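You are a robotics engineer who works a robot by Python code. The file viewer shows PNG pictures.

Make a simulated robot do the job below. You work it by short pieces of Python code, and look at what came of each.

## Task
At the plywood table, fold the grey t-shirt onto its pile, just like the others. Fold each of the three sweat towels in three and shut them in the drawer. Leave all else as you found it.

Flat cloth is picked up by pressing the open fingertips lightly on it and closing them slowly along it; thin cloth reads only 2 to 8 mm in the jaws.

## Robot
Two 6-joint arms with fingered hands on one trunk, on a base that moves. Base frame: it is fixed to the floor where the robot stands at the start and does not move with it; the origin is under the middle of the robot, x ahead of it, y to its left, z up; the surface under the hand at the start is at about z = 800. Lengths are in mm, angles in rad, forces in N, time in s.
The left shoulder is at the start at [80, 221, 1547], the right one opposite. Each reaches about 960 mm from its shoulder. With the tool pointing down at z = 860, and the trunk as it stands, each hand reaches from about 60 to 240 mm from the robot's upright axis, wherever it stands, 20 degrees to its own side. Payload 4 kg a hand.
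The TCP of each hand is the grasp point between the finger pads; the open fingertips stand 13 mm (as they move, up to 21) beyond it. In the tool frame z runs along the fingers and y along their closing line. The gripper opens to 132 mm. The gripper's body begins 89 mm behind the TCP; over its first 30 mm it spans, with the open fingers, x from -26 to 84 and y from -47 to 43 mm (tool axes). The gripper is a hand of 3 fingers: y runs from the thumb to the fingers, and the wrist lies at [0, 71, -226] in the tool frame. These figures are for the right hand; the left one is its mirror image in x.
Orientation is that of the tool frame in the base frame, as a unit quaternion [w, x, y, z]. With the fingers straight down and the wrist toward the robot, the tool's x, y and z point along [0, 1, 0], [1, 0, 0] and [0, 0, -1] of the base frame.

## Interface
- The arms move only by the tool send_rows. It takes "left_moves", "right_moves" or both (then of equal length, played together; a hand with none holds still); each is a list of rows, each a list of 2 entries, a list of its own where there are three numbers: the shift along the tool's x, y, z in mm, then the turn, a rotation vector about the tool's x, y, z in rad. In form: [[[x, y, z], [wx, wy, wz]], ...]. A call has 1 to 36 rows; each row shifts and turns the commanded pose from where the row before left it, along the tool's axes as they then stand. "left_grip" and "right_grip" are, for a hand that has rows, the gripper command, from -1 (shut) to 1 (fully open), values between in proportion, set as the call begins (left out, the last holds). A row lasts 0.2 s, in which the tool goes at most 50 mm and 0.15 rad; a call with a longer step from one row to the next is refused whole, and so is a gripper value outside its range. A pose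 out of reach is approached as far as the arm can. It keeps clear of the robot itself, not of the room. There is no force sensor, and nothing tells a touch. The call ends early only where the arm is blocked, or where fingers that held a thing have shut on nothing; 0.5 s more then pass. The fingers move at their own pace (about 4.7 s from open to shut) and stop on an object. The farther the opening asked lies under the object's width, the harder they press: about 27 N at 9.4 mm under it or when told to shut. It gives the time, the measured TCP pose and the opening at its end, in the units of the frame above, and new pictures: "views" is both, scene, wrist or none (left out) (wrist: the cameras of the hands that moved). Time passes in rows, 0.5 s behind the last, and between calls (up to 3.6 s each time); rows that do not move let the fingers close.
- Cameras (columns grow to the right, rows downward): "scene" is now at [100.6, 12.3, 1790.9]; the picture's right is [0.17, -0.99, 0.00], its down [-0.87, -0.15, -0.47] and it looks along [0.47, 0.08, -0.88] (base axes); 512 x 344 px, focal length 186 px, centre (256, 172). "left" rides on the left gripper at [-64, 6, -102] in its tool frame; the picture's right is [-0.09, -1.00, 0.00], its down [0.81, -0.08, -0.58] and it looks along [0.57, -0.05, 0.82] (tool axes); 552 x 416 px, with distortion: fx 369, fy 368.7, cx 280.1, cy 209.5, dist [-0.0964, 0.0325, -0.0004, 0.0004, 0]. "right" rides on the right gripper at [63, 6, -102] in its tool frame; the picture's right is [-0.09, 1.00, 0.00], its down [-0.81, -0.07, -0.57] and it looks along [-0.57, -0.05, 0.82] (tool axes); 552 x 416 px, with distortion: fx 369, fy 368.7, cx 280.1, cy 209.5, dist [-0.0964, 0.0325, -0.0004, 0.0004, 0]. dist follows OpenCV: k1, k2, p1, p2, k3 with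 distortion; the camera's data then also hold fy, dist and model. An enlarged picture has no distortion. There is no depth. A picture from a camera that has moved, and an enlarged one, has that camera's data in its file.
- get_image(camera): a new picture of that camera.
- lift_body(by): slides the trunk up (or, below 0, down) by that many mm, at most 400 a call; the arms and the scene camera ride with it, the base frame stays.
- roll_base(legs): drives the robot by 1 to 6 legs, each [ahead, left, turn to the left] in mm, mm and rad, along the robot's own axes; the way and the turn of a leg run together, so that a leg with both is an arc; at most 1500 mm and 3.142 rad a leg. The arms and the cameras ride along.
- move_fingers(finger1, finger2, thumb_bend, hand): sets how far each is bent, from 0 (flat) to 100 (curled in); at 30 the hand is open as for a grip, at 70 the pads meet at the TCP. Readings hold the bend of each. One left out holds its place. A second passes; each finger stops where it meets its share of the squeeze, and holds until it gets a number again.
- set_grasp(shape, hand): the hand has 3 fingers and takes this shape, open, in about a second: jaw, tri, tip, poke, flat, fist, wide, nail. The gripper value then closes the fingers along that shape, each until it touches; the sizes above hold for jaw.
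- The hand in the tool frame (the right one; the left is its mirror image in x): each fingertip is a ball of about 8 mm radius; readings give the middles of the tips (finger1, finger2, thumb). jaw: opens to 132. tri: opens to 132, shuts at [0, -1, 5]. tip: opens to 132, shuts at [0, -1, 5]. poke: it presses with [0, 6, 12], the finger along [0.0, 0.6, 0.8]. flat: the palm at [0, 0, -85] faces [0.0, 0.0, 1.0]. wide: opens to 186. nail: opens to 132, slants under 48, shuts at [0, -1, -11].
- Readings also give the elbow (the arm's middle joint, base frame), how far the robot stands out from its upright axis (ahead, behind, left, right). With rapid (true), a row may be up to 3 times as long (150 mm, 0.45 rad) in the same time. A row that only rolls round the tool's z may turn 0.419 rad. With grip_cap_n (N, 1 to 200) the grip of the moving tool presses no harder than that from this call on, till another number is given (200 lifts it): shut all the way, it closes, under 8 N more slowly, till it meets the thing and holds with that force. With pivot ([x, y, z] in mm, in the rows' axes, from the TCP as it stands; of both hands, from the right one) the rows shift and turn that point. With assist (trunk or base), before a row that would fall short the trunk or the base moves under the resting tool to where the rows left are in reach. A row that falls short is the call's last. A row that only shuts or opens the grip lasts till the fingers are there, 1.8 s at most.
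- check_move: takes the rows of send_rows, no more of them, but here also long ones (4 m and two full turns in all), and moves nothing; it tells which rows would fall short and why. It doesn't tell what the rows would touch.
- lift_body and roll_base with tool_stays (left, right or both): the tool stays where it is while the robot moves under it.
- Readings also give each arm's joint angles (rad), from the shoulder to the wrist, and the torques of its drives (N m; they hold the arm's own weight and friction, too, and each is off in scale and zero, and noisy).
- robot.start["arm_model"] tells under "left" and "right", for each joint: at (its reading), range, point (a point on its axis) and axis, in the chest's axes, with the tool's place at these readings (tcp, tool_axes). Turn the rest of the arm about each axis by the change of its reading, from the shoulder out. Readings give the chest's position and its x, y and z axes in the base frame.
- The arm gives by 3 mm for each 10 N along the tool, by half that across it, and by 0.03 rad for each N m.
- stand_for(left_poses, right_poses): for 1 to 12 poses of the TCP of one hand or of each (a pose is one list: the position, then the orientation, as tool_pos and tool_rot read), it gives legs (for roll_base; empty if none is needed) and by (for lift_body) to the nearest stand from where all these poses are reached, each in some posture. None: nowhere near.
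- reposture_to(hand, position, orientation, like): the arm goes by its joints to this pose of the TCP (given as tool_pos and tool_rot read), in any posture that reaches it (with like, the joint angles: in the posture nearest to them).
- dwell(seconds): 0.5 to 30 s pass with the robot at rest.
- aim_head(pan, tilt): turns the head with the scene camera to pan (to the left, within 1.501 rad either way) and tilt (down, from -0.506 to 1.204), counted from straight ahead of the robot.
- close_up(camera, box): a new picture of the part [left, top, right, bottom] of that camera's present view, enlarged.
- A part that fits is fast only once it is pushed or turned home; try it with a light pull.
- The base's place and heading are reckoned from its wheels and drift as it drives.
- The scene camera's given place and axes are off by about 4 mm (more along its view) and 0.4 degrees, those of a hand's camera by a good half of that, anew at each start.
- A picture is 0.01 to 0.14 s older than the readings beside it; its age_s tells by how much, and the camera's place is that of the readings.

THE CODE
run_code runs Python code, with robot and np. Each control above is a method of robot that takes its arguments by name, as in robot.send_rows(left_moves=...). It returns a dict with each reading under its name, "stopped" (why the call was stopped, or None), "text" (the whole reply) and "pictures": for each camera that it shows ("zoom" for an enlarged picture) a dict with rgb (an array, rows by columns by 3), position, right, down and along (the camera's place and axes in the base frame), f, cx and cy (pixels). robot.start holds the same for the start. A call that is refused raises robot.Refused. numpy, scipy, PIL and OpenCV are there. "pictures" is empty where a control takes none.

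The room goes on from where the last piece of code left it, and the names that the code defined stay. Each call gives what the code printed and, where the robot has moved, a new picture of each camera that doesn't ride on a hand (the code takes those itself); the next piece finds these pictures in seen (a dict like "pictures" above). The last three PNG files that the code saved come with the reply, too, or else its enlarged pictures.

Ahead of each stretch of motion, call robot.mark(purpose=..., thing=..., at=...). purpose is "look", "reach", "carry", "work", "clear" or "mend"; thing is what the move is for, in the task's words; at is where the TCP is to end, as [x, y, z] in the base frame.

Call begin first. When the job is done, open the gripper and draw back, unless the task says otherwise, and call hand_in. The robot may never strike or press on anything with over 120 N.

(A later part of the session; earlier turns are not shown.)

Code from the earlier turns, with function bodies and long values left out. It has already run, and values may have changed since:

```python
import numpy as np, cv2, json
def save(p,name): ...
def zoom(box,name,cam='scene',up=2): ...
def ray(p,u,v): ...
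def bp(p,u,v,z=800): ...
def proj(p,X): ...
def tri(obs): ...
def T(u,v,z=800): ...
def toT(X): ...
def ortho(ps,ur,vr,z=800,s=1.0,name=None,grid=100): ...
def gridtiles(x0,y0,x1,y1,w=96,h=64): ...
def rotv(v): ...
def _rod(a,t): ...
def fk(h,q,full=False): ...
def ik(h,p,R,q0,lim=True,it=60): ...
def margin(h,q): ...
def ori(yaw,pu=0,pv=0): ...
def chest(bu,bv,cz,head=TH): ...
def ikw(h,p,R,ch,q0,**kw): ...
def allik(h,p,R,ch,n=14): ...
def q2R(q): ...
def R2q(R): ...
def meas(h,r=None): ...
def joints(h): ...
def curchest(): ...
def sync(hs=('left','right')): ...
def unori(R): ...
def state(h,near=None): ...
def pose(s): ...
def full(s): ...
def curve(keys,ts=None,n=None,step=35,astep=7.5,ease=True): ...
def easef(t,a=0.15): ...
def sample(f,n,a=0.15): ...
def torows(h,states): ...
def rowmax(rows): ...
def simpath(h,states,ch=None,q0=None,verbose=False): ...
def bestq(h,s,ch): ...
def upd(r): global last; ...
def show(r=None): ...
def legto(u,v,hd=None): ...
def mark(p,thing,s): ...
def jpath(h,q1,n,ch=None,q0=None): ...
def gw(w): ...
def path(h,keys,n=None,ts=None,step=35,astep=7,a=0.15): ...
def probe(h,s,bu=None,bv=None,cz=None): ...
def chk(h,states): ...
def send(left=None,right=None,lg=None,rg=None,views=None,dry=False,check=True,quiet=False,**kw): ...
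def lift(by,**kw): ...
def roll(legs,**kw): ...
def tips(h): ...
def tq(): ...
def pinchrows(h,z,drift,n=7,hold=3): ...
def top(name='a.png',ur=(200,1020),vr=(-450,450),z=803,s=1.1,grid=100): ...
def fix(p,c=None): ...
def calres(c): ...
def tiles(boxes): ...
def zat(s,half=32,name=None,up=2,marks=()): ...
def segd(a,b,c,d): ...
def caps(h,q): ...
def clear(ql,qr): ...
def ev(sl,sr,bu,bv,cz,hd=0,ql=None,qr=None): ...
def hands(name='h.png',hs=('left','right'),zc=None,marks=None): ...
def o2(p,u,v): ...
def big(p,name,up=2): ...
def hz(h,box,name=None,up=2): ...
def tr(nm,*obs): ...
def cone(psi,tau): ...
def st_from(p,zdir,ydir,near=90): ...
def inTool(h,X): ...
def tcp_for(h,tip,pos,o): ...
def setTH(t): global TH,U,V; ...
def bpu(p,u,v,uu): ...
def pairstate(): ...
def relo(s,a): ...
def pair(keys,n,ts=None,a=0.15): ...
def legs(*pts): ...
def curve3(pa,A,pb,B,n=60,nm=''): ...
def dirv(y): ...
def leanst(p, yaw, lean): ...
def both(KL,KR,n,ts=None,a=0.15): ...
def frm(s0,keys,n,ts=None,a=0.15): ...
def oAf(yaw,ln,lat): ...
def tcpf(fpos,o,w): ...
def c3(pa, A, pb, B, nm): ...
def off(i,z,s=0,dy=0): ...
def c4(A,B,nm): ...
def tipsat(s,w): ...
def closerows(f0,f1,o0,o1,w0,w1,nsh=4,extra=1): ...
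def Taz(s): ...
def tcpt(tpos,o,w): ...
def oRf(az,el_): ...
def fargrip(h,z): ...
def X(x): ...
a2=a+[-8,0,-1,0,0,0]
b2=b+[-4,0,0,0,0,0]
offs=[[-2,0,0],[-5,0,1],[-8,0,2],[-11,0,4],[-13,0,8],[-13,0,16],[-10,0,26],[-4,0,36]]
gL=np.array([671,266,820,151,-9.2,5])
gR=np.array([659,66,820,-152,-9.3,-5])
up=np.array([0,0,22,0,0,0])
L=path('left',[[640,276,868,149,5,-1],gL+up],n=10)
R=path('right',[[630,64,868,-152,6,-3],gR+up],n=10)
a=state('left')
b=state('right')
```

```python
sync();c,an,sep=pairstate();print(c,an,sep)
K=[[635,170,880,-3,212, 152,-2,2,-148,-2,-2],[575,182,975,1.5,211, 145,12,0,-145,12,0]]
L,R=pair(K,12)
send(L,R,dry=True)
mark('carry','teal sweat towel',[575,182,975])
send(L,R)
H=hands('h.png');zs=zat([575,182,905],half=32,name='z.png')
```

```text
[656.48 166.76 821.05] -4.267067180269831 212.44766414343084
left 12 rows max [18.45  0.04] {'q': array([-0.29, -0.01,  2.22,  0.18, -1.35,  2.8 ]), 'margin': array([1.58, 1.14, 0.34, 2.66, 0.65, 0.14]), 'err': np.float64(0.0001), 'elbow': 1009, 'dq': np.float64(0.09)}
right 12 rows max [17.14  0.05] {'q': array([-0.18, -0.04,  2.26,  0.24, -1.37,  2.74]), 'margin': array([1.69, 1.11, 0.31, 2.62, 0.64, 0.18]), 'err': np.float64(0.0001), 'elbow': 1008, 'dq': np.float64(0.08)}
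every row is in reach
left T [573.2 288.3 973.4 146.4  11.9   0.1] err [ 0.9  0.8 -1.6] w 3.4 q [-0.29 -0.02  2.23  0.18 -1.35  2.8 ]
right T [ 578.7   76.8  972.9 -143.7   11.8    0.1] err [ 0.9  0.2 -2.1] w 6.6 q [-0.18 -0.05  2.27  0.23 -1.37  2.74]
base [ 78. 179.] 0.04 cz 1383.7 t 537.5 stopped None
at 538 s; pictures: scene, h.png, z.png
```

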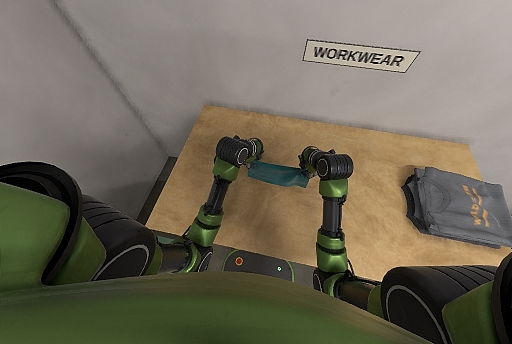

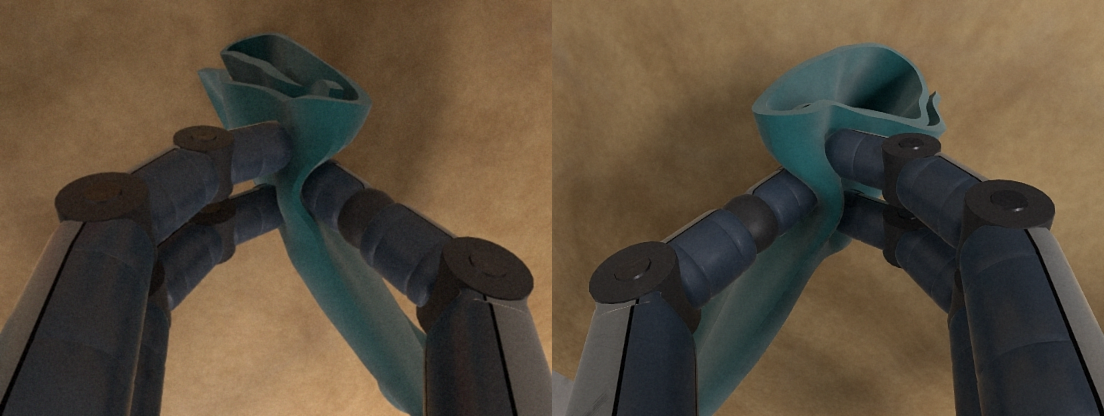

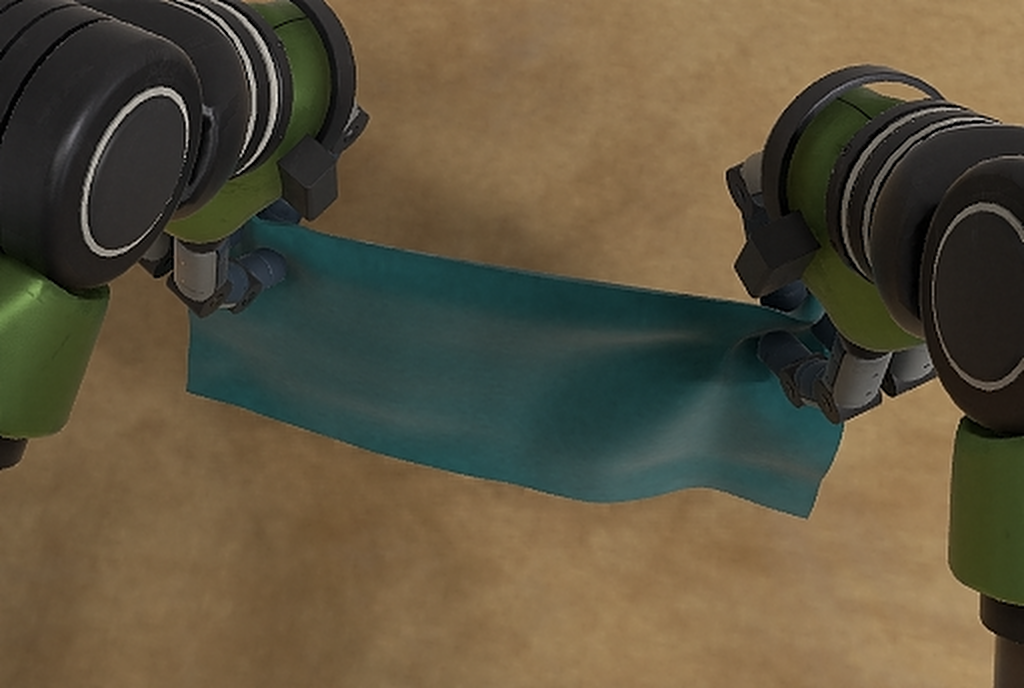

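```python
lg_=legs((-285,-112,0),(-373,-492,0));print(lg_)
mark('carry','teal sweat towel',[122,-505,975])
roll(lg_)
S=top('a.png',ur=(-150,400),vr=(-850,-200),z=705,s=1.4,grid=50)
ortho(S,(-150,400),(-850,-200),z=780,s=1.4,name='b.png',grid=50)
print(pairstate())
```

```text
[[-368.34998666967346, -283.45998211394294, -0.040342356721541295], [-88.00000000000003, -380.0, 0.0]]
left T [ 133.1 -403.5  973.   143.3   11.8   -0.7] err [0. 0. 0.] w 3.4 q [-0.29 -0.02  2.23  0.18 -1.35  2.8 ]
right T [ 126.8 -615.2  973.1 -146.7   11.8   -0.7] err [0. 0. 0.] w 6.6 q [-0.18 -0.05  2.27  0.23 -1.37  2.74]
base [-367. -484.] -0.018 cz 1383.6 t 543.1 stopped None
(array([ 129.95, -509.34,  973.05]), np.float64(-1.6918893601390048), np.float64(211.86306898560682))
at 543 s; pictures: scene, a.png, b.png
```

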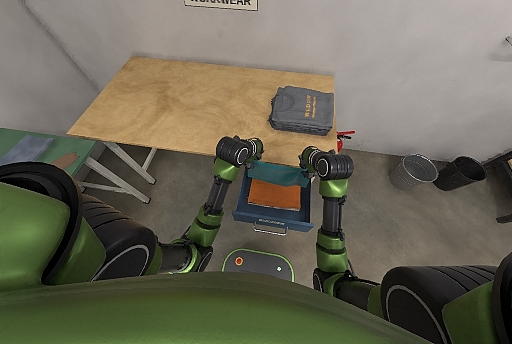

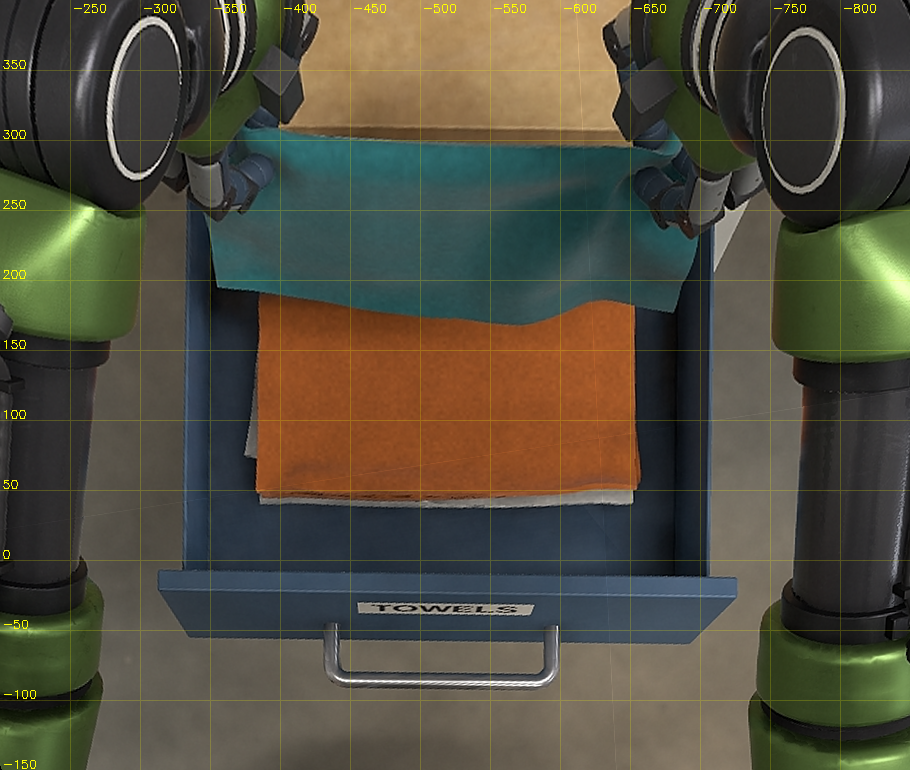

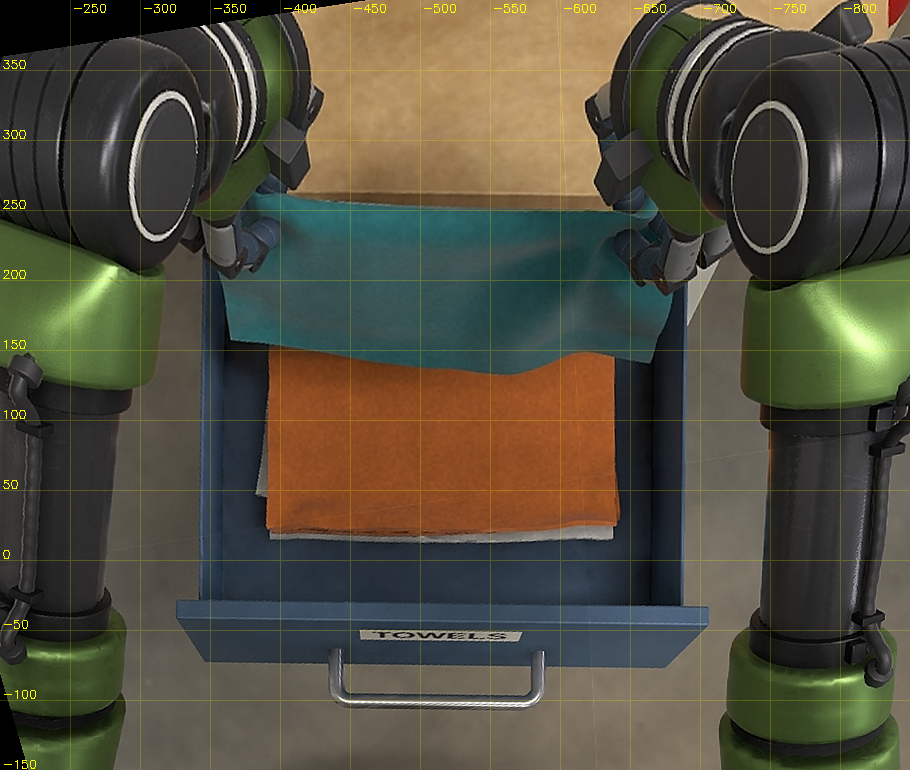

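```python
K=[[84,-516,915,-0.8,211, 145,10,0,-145,10,0],[52,-519,850,0,211, 146,8,0,-146,8,0],[95,-519,792,0,211, 147,7,0,-147,7,0],[140,-519,740,0,211, 148,6,0,-148,6,0],[156,-519,730,0,211, 148,6,0,-148,6,0]]
L,R=pair(K,20)
send(L,R,dry=True)
mark('carry','teal sweat towel',K[-1][:3])
send(L,R)
H=hands('h.png');S=top('a.png',ur=(-100,300),vr=(-800,-250),z=720,s=1.7,grid=50)
```

```text
left 20 rows max [20.07  0.01] {'q': array([-0.29,  0.  ,  1.5 ,  0.21, -0.74,  2.77]), 'margin': array([1.46, 0.87, 0.34, 2.66, 0.66, 0.08]), 'err': np.float64(0.0001), 'elbow': 1000000000, 'dq': np.float64(0.07)}
right 20 rows max [20.07  0.01] {'q': array([-0.13, -0.03,  1.53,  0.38, -0.79,  2.51]), 'margin': array([1.69, 0.83, 0.31, 2.48, 0.64, 0.27]), 'err': np.float64(0.0001), 'elbow': 1000000000, 'dq': np.float64(0.07)}
every row is in reach
left T [ 155.2 -415.3  730.4  148.     6.1    0.3] err [-0.8 -1.8  0.4] w 3.4 q [-0.3  -0.01  1.52  0.19 -0.74  2.78]
right T [ 155.5 -626.3  730.2 -147.9    6.1    0.1] err [-0.5 -1.8  0.2] w 6.6 q [-0.13 -0.04  1.55  0.39 -0.79  2.51]
base [-367. -485.] -0.018 cz 1383.7 t 548.5 stopped None
at 548 s; pictures: scene, h.png, a.png
```

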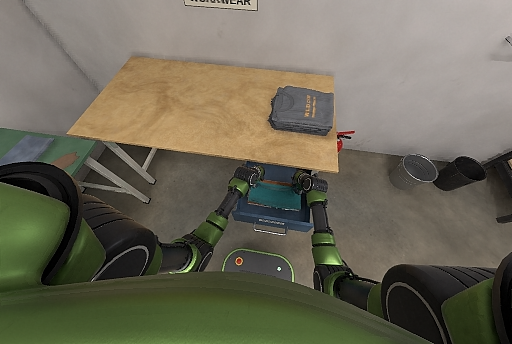

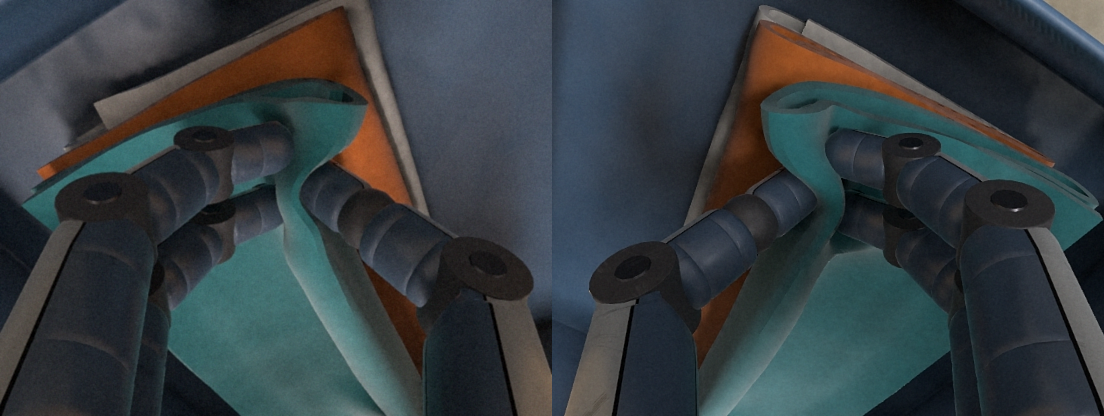

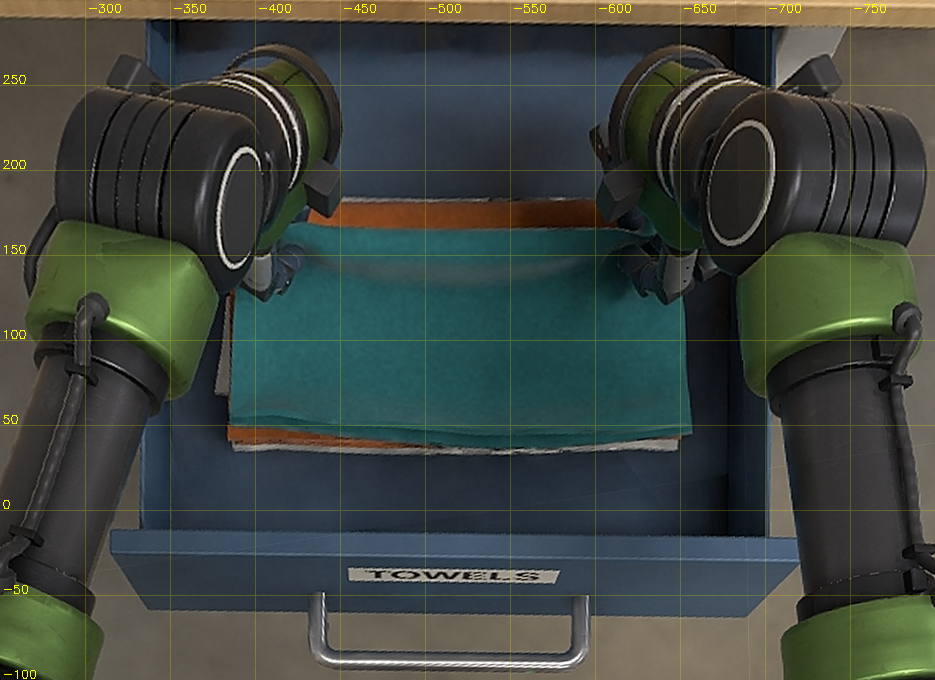

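```python
a=state('left');b=state('right')
offs=[[2,0,0],[5,0,1],[8,0,2],[11,0,4],[12,0,8],[12,0,16],[10,0,30],[4,0,54],[-6,0,84],[-20,0,110],[-34,0,126],[-42,0,132]]
L=[a+np.r_[o,0,0,0] for o in offs];R=[b+np.r_[o,0,0,0] for o in offs]
mark('clear','teal sweat towel',L[-1])
send(L,R,lg=40,rg=40)
H=hands('h.png');S=top('a.png',ur=(-130,300),vr=(-800,-250),z=720,s=1.7,grid=50)
zs=zat([-30,-517,720],half=28,name='z.png')
```

```text
left T [ 113.3 -415.6  862.3  148.     6.3    0.2] err [-0.7 -2.1  0.3] w 40.3 q [-0.34 -0.11  2.01  0.11 -1.11  2.9 ]
right T [ 113.6 -626.9  861.9 -148.     6.3    0.1] err [-0.4 -2.4 -0.1] w 40.5 q [-0.14 -0.14  2.04  0.29 -1.15  2.68]
base [-367. -485.] -0.018 cz 1383.7 t 551.3 stopped None
at 551 s; pictures: scene, h.png, a.png, z.png
```

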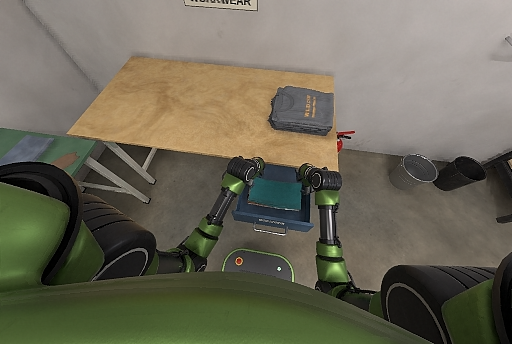

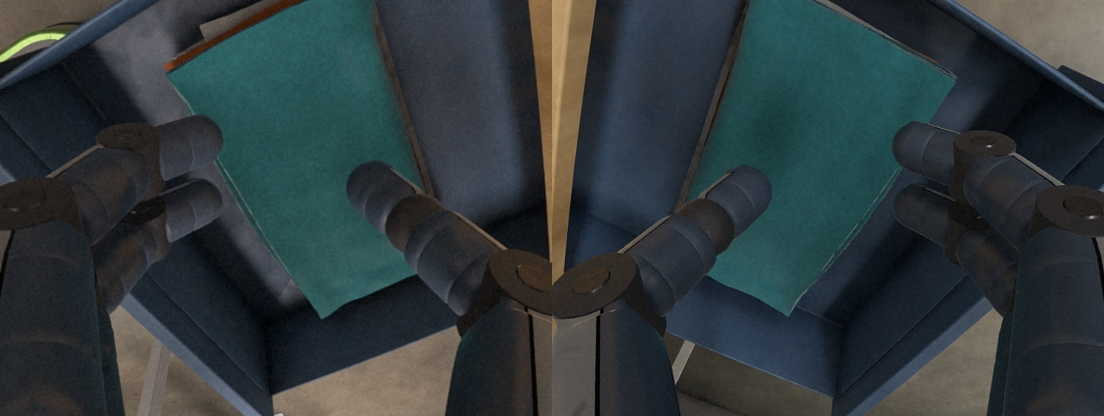

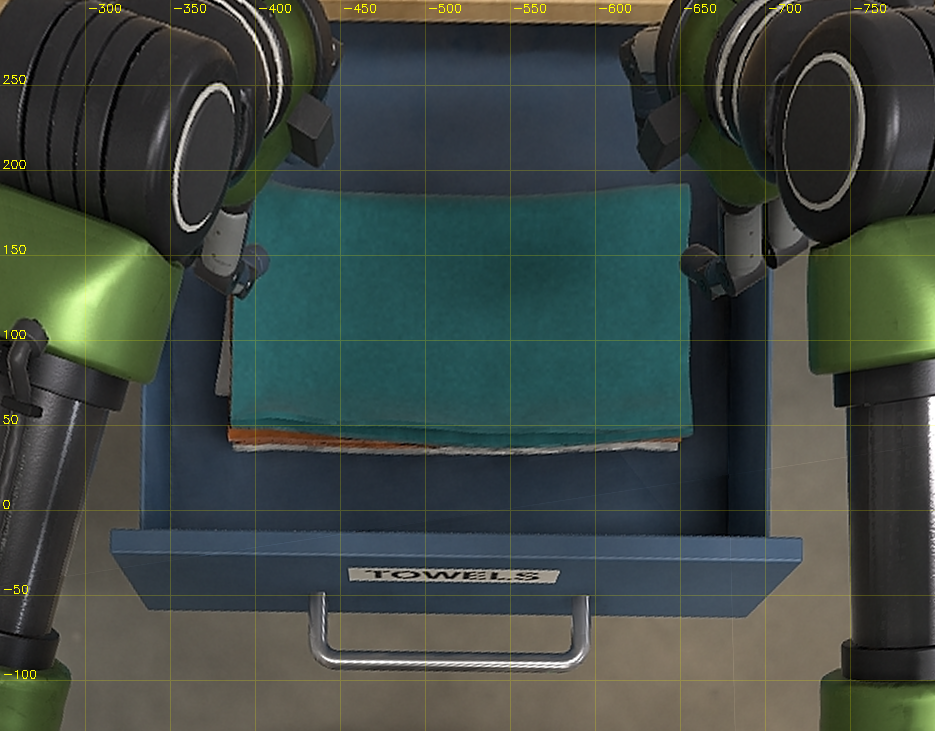

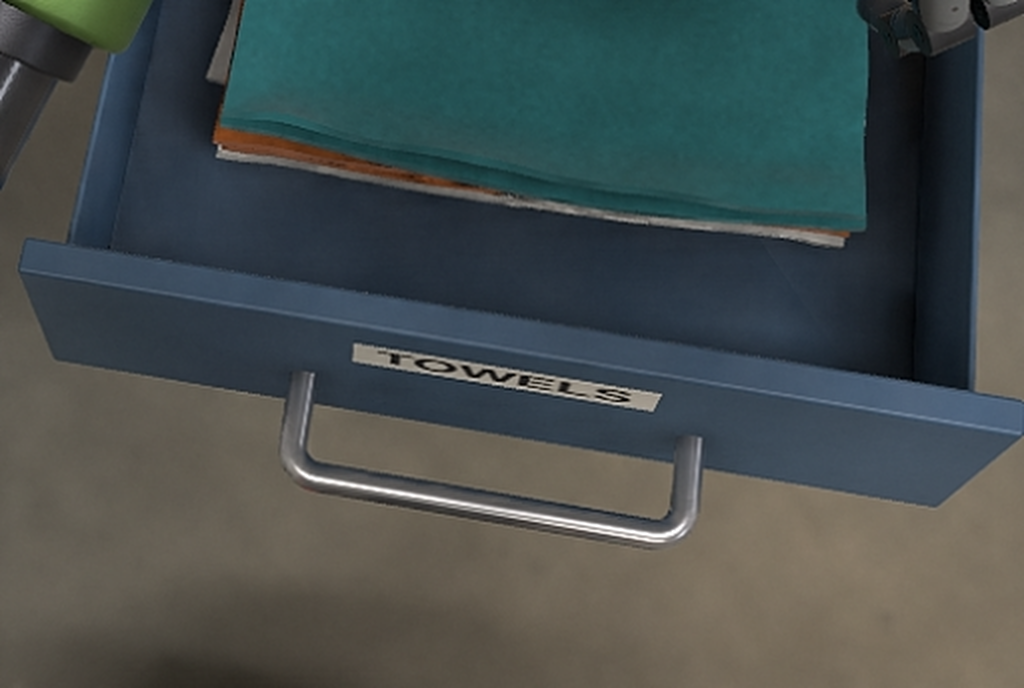

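```python
for z in (770,780,790): print(z,[toT(bp(*o2(zs,*p),z)).round(1) for p in [(20,273),(1023,432)]])
for z in (660,670,680): print(z,[toT(bp(*o2(zs,*p),z)).round(1) for p in [(57,358),(937,506)]])
for z in (693,705): print('handle',z,[toT(bp(*o2(zs,*p),z)).round(1) for p in [(302,373),(689,437),(480,505)]])
ortho(S,(150,330),(-800,-250),z=800,s=1.7,name='a.png',grid=25) if False else None
S2=top('a.png',ur=(180,400),vr=(-900,-100),z=800,s=1.6,grid=25)
KR=[[30,-590,868,-128,18,4],[-72,-552,835,-104,32,2],[-82,-542,762,-95,38,0],[-58,-540,746,-95,40,0]]
R=path('right',KR,n=16);L=path('left',[[70,-300,940,140,14,0]],n=16)
send(L,R,dry=True)
q=simpath('right',R)['q'];P2=frm(R[-1],[[100,-541,745,-95,56,0],[250,-542,742,-95,68,0]],14);print(simpath('right',P2,q0=q))
```

```text
770 [array([ -39.4, -324.7,  770. ]), array([ -42. , -708.3,  770. ])]
780 [array([ -42.1, -326.5,  780. ]), array([ -44.7, -705.6,  780. ])]
790 [array([ -44.8, -328.2,  790. ]), array([ -47.3, -702.9,  790. ])]
660 [array([ -43.6, -329.1,  660. ]), array([ -48.6, -702.7,  660. ])]
670 [array([ -46. , -330.6,  670. ]), array([ -50.9, -700.4,  670. ])]
680 [array([ -48.3, -332.1,  680. ]), array([ -53.2, -698.1,  680. ])]
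handle 693 [array([ -42.2, -435.1,  693. ]), array([ -44. , -594.7,  693. ]), array([ -83.5, -513.8,  693. ])]
handle 705 [array([ -45.1, -435.6,  705. ]), array([ -46.9, -593.2,  705. ]), array([ -85.9, -513.3,  705. ])]
left 16 rows max [10.63  0.01] {'q': array([ 0.05, -0.28,  2.35,  0.48, -1.31,  2.4 ]), 'margin': array([1.55, 0.87, 0.21, 2.39, 0.7 , 0.12]), 'err': np.float64(0.0003), 'elbow': 1000000000, 'dq': np.float64(0.04)}
right 16 rows max [31.68  0.1 ] {'q': array([-0.86, -0.62,  1.87,  0.08, -0.27,  2.18]), 'margin': array([0.9 , 0.43, 0.29, 2.32, 0.86, 0.33]), 'err': np.float64(0.0002), 'elbow': 1000000000, 'dq': np.float64(0.21)}
every row is in reach
{'q': array([-0.29,  0.05,  1.04,  2.01, -0.48, -0.28]), 'margin': array([1.03, 0.54, 0.7 , 0.85, 1.53, 0.9 ]), 'err': np.float64(0.0003), 'elbow': 1000000000, 'dq': np.float64(0.32)}
at 551 s; pictures: scene, a.png
```

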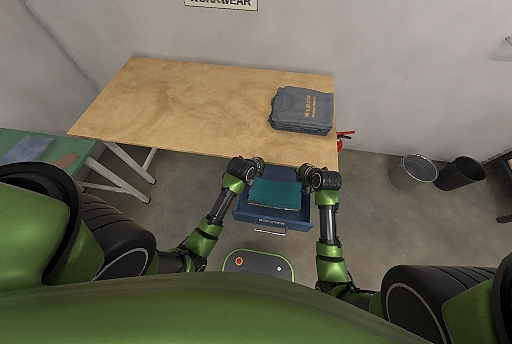

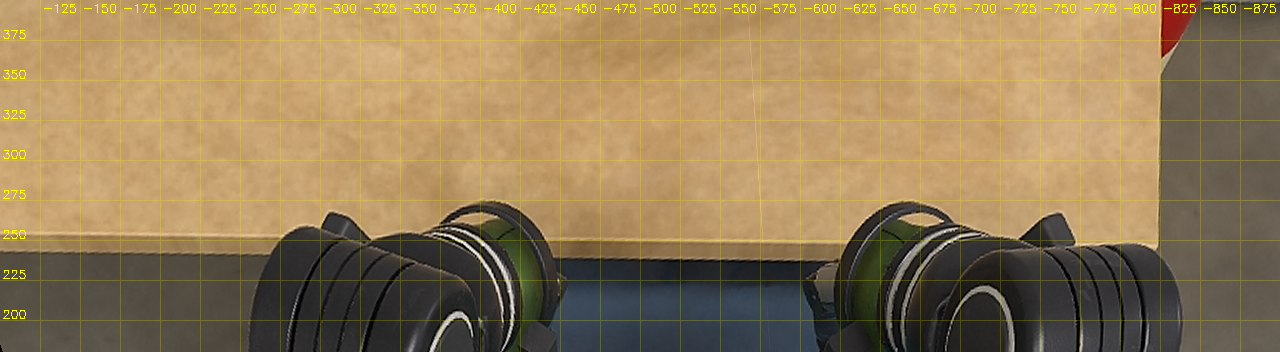

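```python
KR=[[30,-592,870,-122,18,4],[-78,-556,838,-88,32,2],[-92,-542,772,-76,38,0],[-76,-540,746,-75,40,0]]
R=path('right',KR,n=17);L=path('left',[[70,-300,940,140,14,0]],n=17)
send(L,R,dry=True)
q=simpath('right',R)['q'];P2=frm(R[-1],[[80,-541,745,-75,50,0],[236,-542,742,-75,60,0]],14);print(simpath('right',P2,q0=q))
mark('reach','drawer',KR[-1])
send(L,R,rg=0)
H=hands('h.png');print(tips('right'))
```

```text
left 17 rows max [10.01  0.01] {'q': array([ 0.05, -0.28,  2.35,  0.48, -1.31,  2.4 ]), 'margin': array([1.55, 0.87, 0.21, 2.39, 0.7 , 0.12]), 'err': np.float64(0.0002), 'elbow': 1000000000, 'dq': np.float64(0.03)}
right 17 rows max [33.75  0.12] {'q': array([-0.87, -0.63,  1.93,  0.27, -0.52,  1.74]), 'margin': array([0.94, 0.43, 0.27, 2.23, 0.86, 0.34]), 'err': np.float64(0.0002), 'elbow': 1000000000, 'dq': np.float64(0.13)}
every row is in reach
{'q': array([-0.29,  0.01,  1.26,  1.  , -0.55,  0.52]), 'margin': array([1.03, 0.53, 0.64, 1.87, 1.39, 1.31]), 'err': np.float64(0.0001), 'elbow': 1000000000, 'dq': np.float64(0.15)}
left T [  70.  -302.3  940.1  140.1   14.     0.1] err [-0.  -2.3  0.1] w 40.3 q [ 0.04 -0.29  2.37  0.46 -1.3   2.42]
right T [ -76.9 -541.8  746.1  -75.    39.9    0.1] err [-0.9 -1.8  0.1] w 0.0 q [-0.87 -0.64  1.94  0.27 -0.52  1.74]
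base [-367. -485.] -0.018 cz 1383.7 t 555.8 stopped None
[[ -64.39 -542.16  750.95]
 [ -81.22 -550.17  736.34]
 [ -75.76 -537.91  743.42]]
at 556 s; pictures: scene, h.png
```

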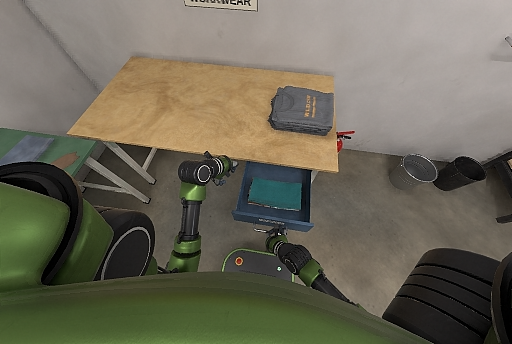

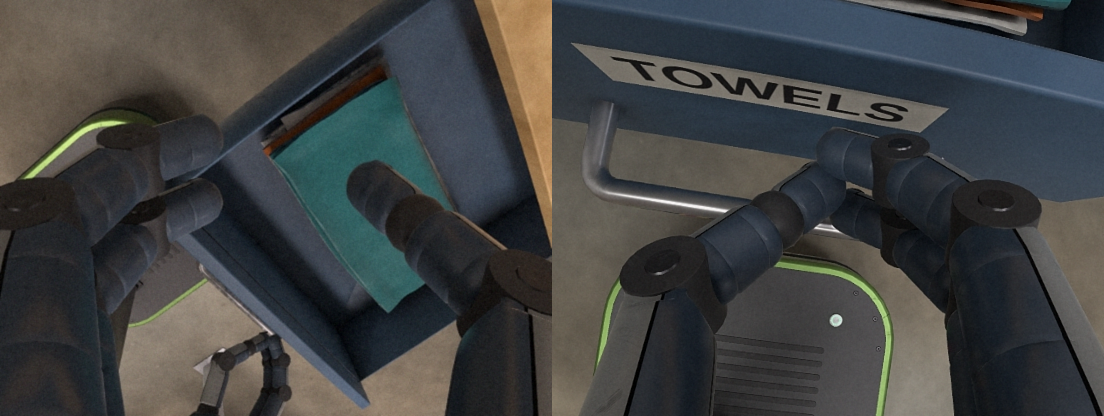

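```python
R=path('right',[[80,-541,745,-75,50,0],[230,-542,742,-75,60,0]],n=20,a=0.25)
mark('work','drawer',[240,-542,742])
send(None,R)
H=hands('h.png');print(tips('right'));tq()
zs=zat([250,-517,740],half=26,name='z.png')
```

```text
left T [  70.3 -301.8  939.8  140.1   14.     0.1] err [ 0.3 -1.8 -0.2] w 40.3 q [ 0.04 -0.29  2.37  0.46 -1.3   2.42]
right T [ 229.1 -543.9  742.1  -75.1   60.    -0.4] err [-0.9 -1.9  0.1] w 0.0 q [-0.29 -0.02  1.3   0.98 -0.55  0.53]
base [-367. -485.] -0.018 cz 1383.7 t 560.4 stopped None
[[ 238.7  -543.73  750.14]
 [ 229.04 -550.88  731.27]
 [ 231.32 -538.2   739.89]]
   tq [0.67, 1.85, 0.97, 8.29, 0.6, 0.66, -0.43] [0.82, 9.24, -0.79, 7.84, 0.37, 0.93, -0.41] 
   tipz [931.28 928.64 941.15] [750.14 731.27 739.89] [58.0, 58.0, 58.0] [72.0, 71.0, 70.0]
at 560 s; pictures: scene, h.png, z.png
```

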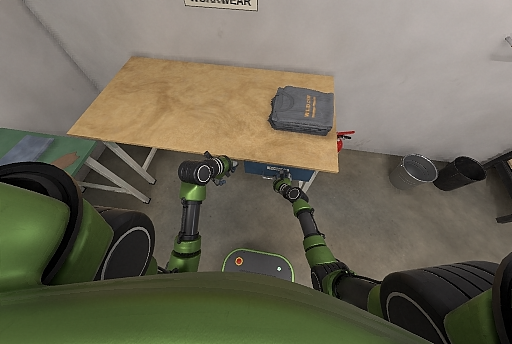

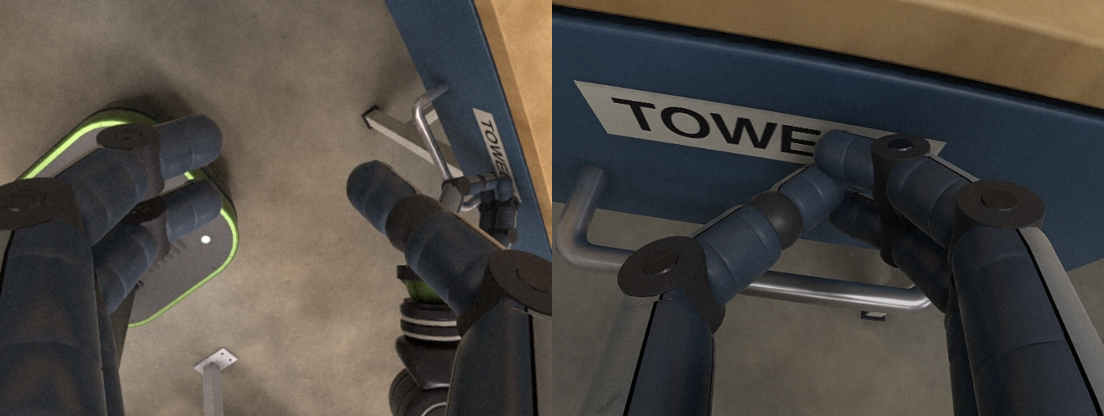

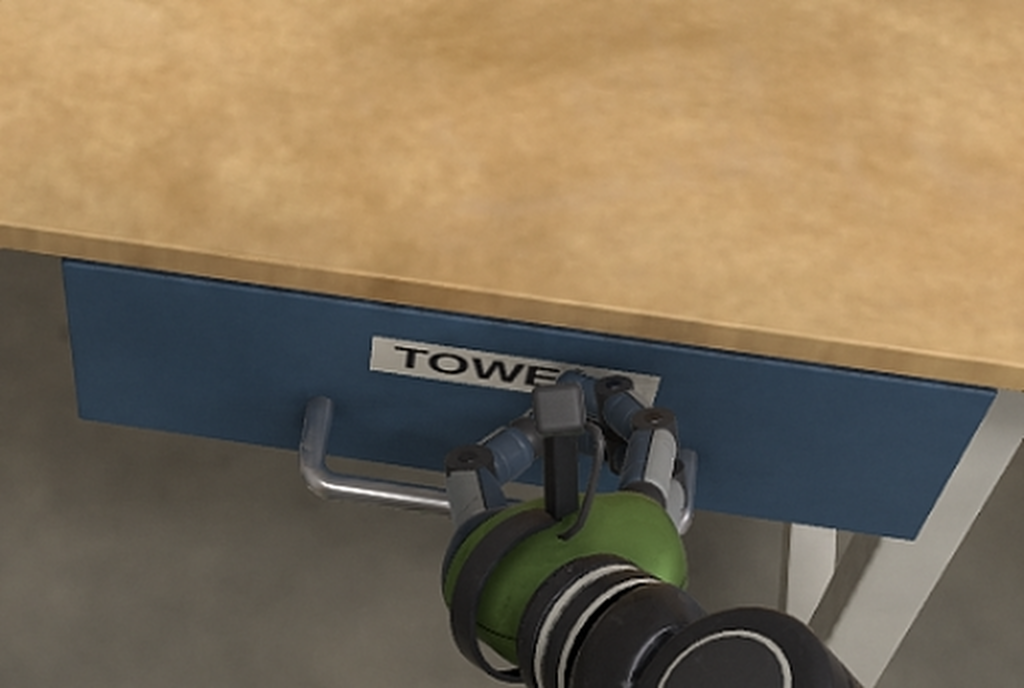

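```python
b=state('right')
send(None,[b+[x,0,0,0,0,0] for x in (4,8,12,15,17)])
H=hands('h.png');print(tips('right'));tq()
zs2=zat([250,-517,740],half=26,name='z.png')
```

```text
left T [  70.3 -301.9  939.8  140.1   14.     0.1] err [ 0.3 -1.9 -0.2] w 40.3 q [ 0.04 -0.29  2.37  0.46 -1.3   2.42]
right T [ 245.4 -544.2  742.   -75.1   60.1   -0.2] err [-1.6 -2.2  0. ] w 0.0 q [-0.28  0.02  1.25  1.   -0.56  0.51]
base [-367. -485.] -0.018 cz 1383.7 t 561.6 stopped None
[[ 255.03 -544.1   750.05]
 [ 245.41 -551.22  731.16]
 [ 247.66 -538.55  739.8 ]]
   tq [0.69, 2.06, 1.0, 8.23, 0.63, 0.66, -0.46] [1.01, 11.01, -0.69, 7.93, 0.27, 0.63, -0.43] 
   tipz [931.28 928.64 941.15] [750.05 731.16 739.8 ] [58.0, 58.0, 58.0] [72.0, 71.0, 72.0]
at 562 s; pictures: scene, h.png, z.png
```

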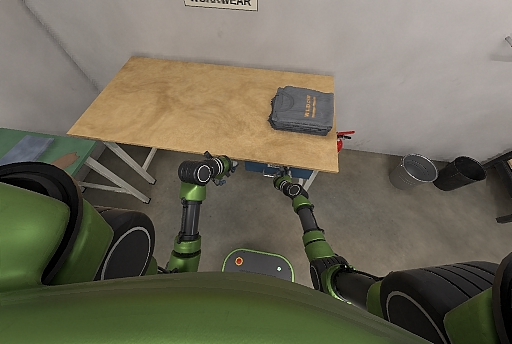

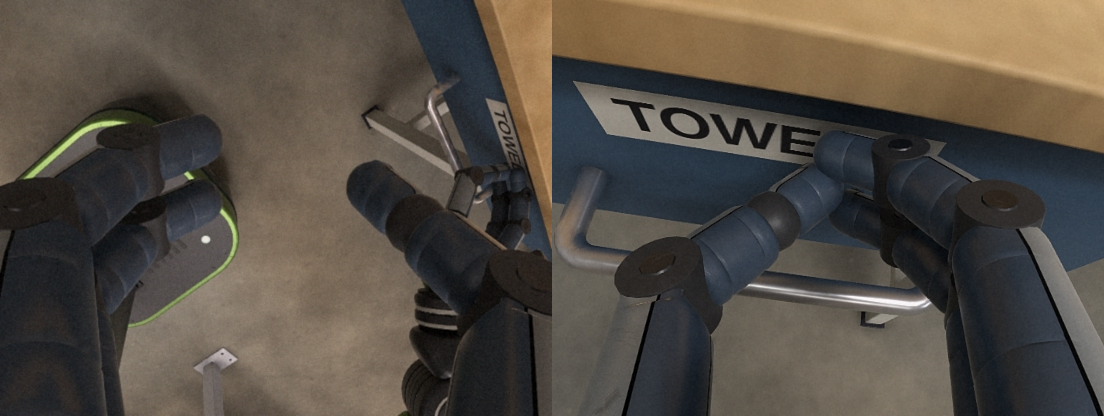

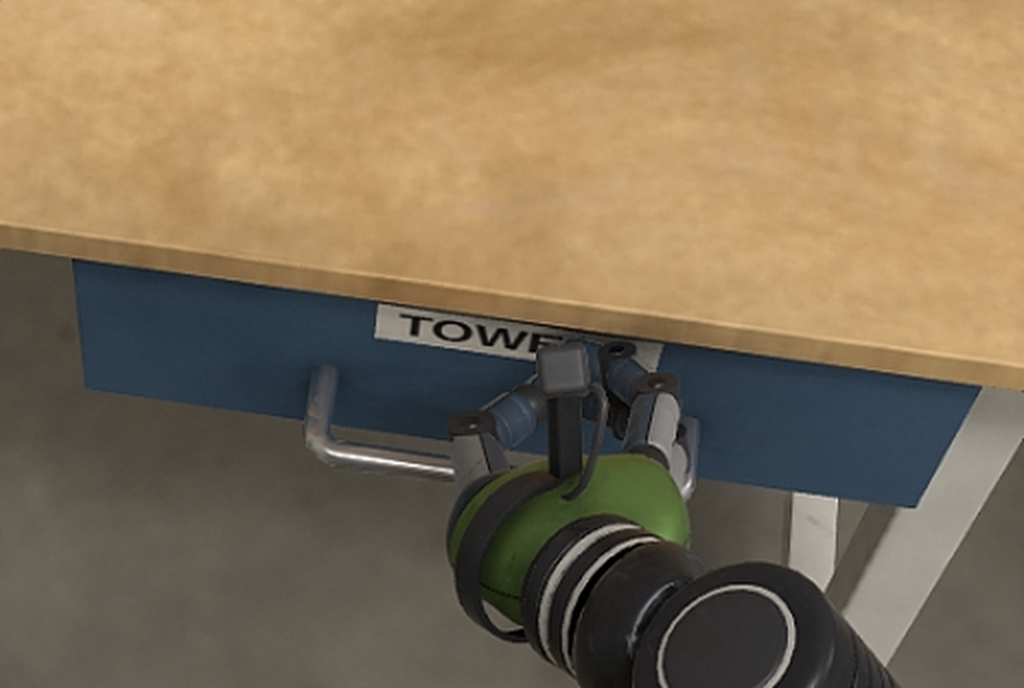

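```python
b=state('right')
send(None,[b+[x,0,0,0,0,0] for x in (2.5,5)])
tq()
zs3=zat([250,-517,740],half=26,name='z.png')
def shift(a,b,box):
    x0,y0,x1,y1=box;A=cv2.cvtColor(a['rgb'],cv2.COLOR_RGB2GRAY).astype(np.float32);B=cv2.cvtColor(b['rgb'],cv2.COLOR_RGB2GRAY).astype(np.float32)
    m=cv2.matchTemplate(B[y0-25:y1+25,x0-10:x1+10],A[y0:y1,x0:x1],cv2.TM_CCOEFF_NORMED);i,j=np.unravel_index(m.argmax(),m.shape);return j-10,i-25
print('handle px shift: 16 mm push',shift(zs,zs2,(145,195,200,255)),' 5 mm push',shift(zs2,zs3,(147,180,202,240)))
```

```text
left T [  69.4 -302.3  940.2  140.1   14.     0.1] err [-0.6 -2.3  0.2] w 40.3 q [ 0.04 -0.29  2.37  0.46 -1.3   2.42]
right T [ 246.5 -545.1  741.9  -75.1   60.    -0.3] err [-5.5 -3.1 -0.1] w 0.0 q [-0.27  0.03  1.24  1.   -0.56  0.51]
base [-367. -485.] -0.018 cz 1383.7 t 562.3 stopped None
   tq [0.33, 1.75, 1.22, 8.4, 0.62, 0.62, -0.4] [0.38, 15.92, -0.45, 9.92, 0.33, 1.47, -0.79] 
   tipz [931.68 929.04 941.55] [750.66 731.06 739.7 ] [58.0, 58.0, 58.0] [73.0, 71.0, 72.0]
handle px shift: 16 mm push (np.int64(3), np.int64(-16))  5 mm push (np.int64(1), np.int64(0))
at 562 s; pictures: scene, z.png
```

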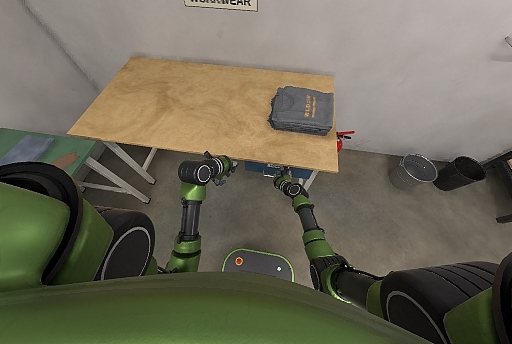

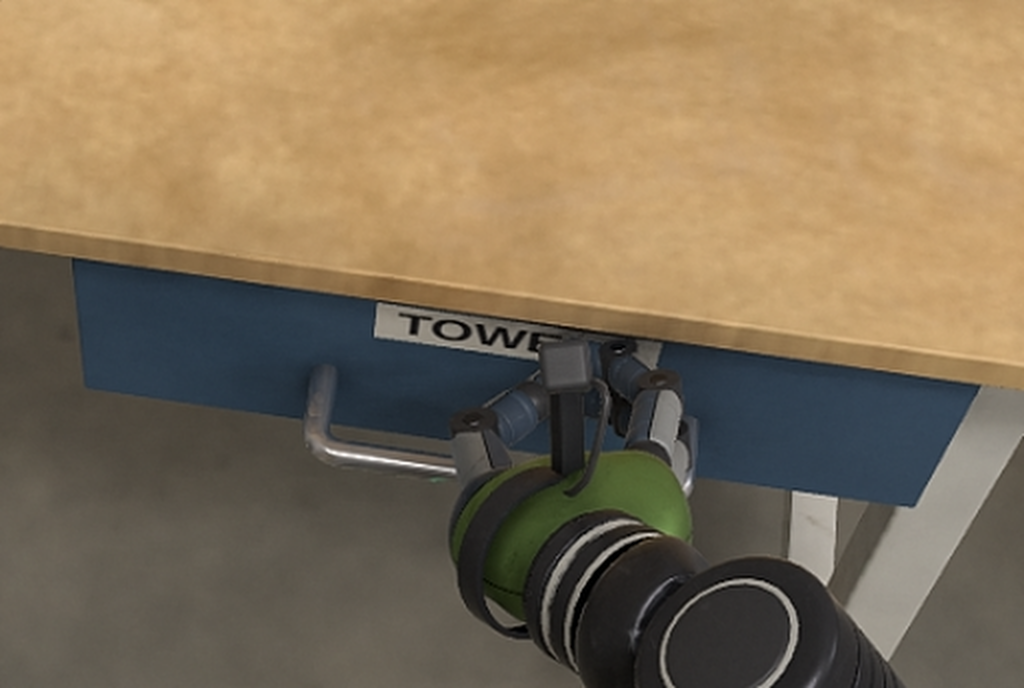

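```python
KR=[[205,-546,760,-75,57,0],[130,-600,850,-90,42,2],[75,-670,935,-110,28,4]]
R=path('right',KR,n=16);L=[state('left')]*16
send(L,R,dry=True)
mark('clear','drawer',KR[-1])
send(L,R,lg=110,rg=110)
zs4=zat([250,-517,740],half=26,name='z.png')
print('handle px shift after letting go',shift(zs3,zs4,(147,180,202,240)))
S=top('a.png',ur=(380,830),vr=(-880,-350),z=885,s=1.8,grid=50)
z5=zat([600,-600,850],half=28,name='b.png')
```

```text
left 16 rows max [0. 0.] {'q': array([ 0.05, -0.28,  2.35,  0.48, -1.31,  2.41]), 'margin': array([1.81, 0.88, 0.22, 2.39, 0.7 , 0.6 ]), 'err': np.float64(0.0), 'elbow': 1000000000, 'dq': np.float64(0.02)}
right 16 rows max [23.85  0.08] {'q': array([ 0.17, -0.32,  2.3 ,  0.84, -1.4 ,  1.68]), 'margin': array([1.57, 0.82, 0.27, 1.87, 0.61, 1.32]), 'err': np.float64(0.0002), 'elbow': 1000000000, 'dq': np.float64(0.1)}
every row is in reach
left T [  70.3 -302.1  939.8  140.1   14.     0.1] err [ 0.3 -2.1 -0.2] w 109.8 q [ 0.04 -0.29  2.37  0.46 -1.3   2.42]
right T [  74.  -672.1  934.1 -109.9   28.     4.2] err [-1.  -2.1 -0.9] w 109.5 q [ 0.19 -0.34  2.31  0.86 -1.41  1.67]
base [-367. -485.] -0.018 cz 1383.7 t 566.0 stopped None
handle px shift after letting go (np.int64(-1), np.int64(0))
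at 566 s; pictures: scene, z.png, a.png, b.png
```

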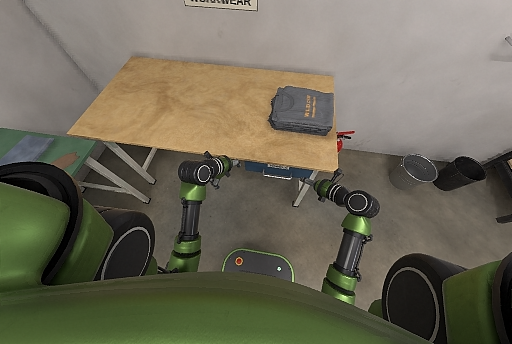

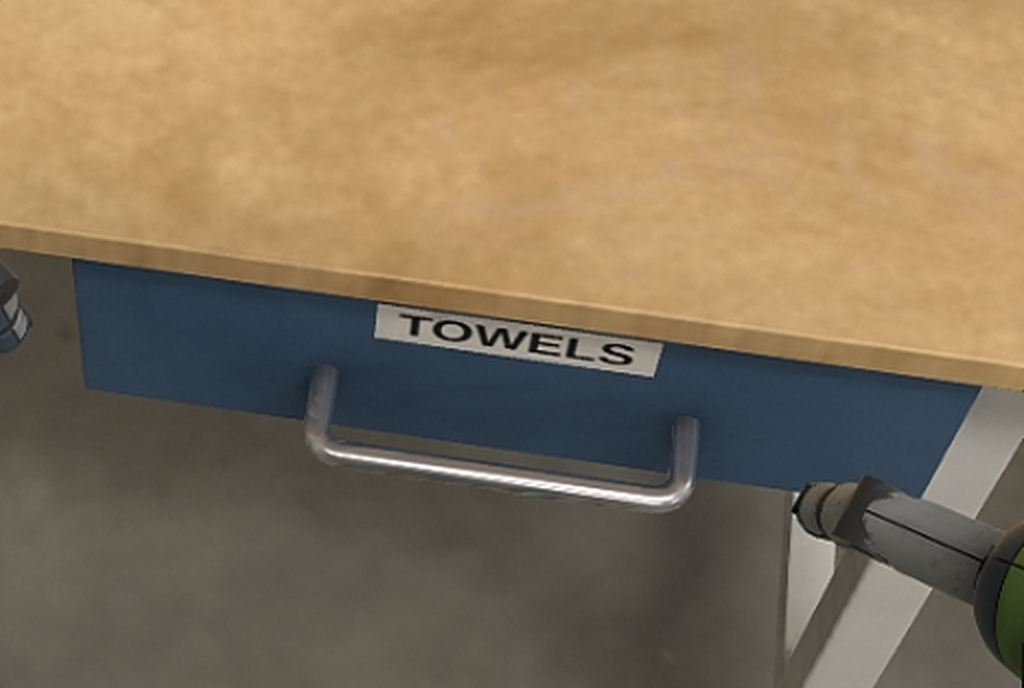

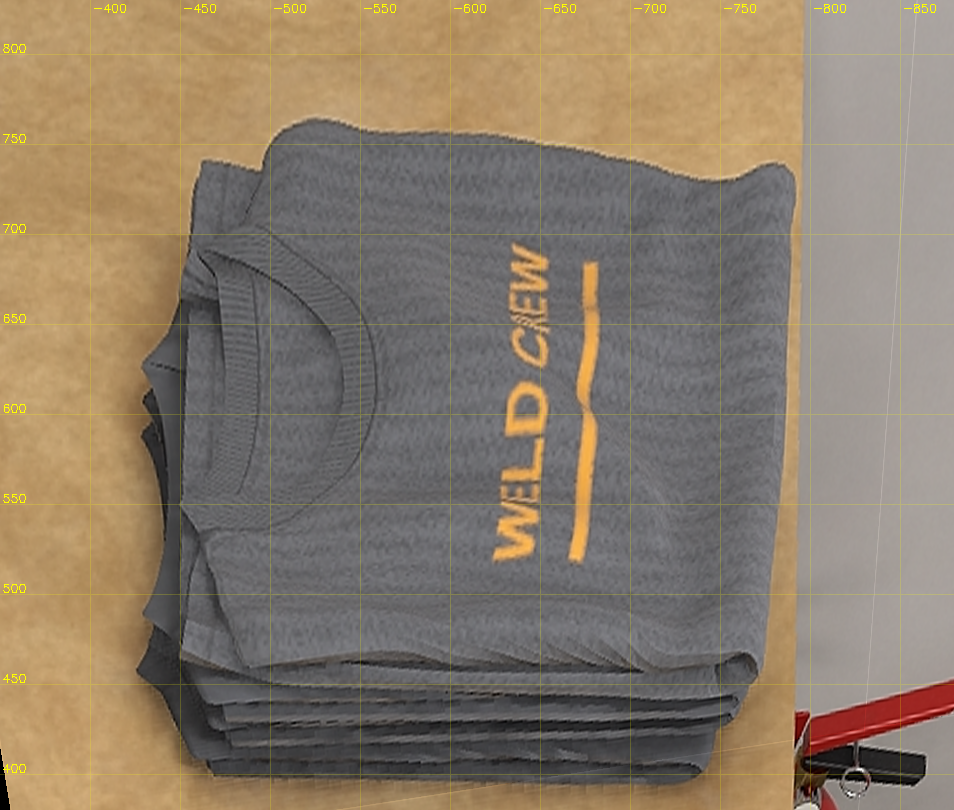

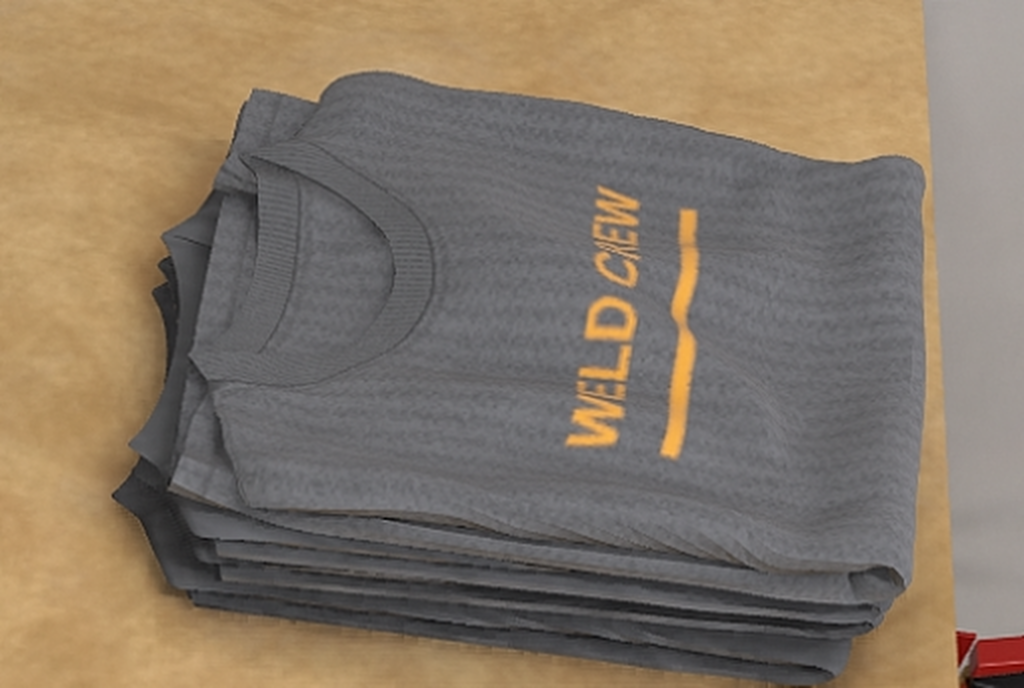

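Request:
hand_in()

```text
Handed in.
```

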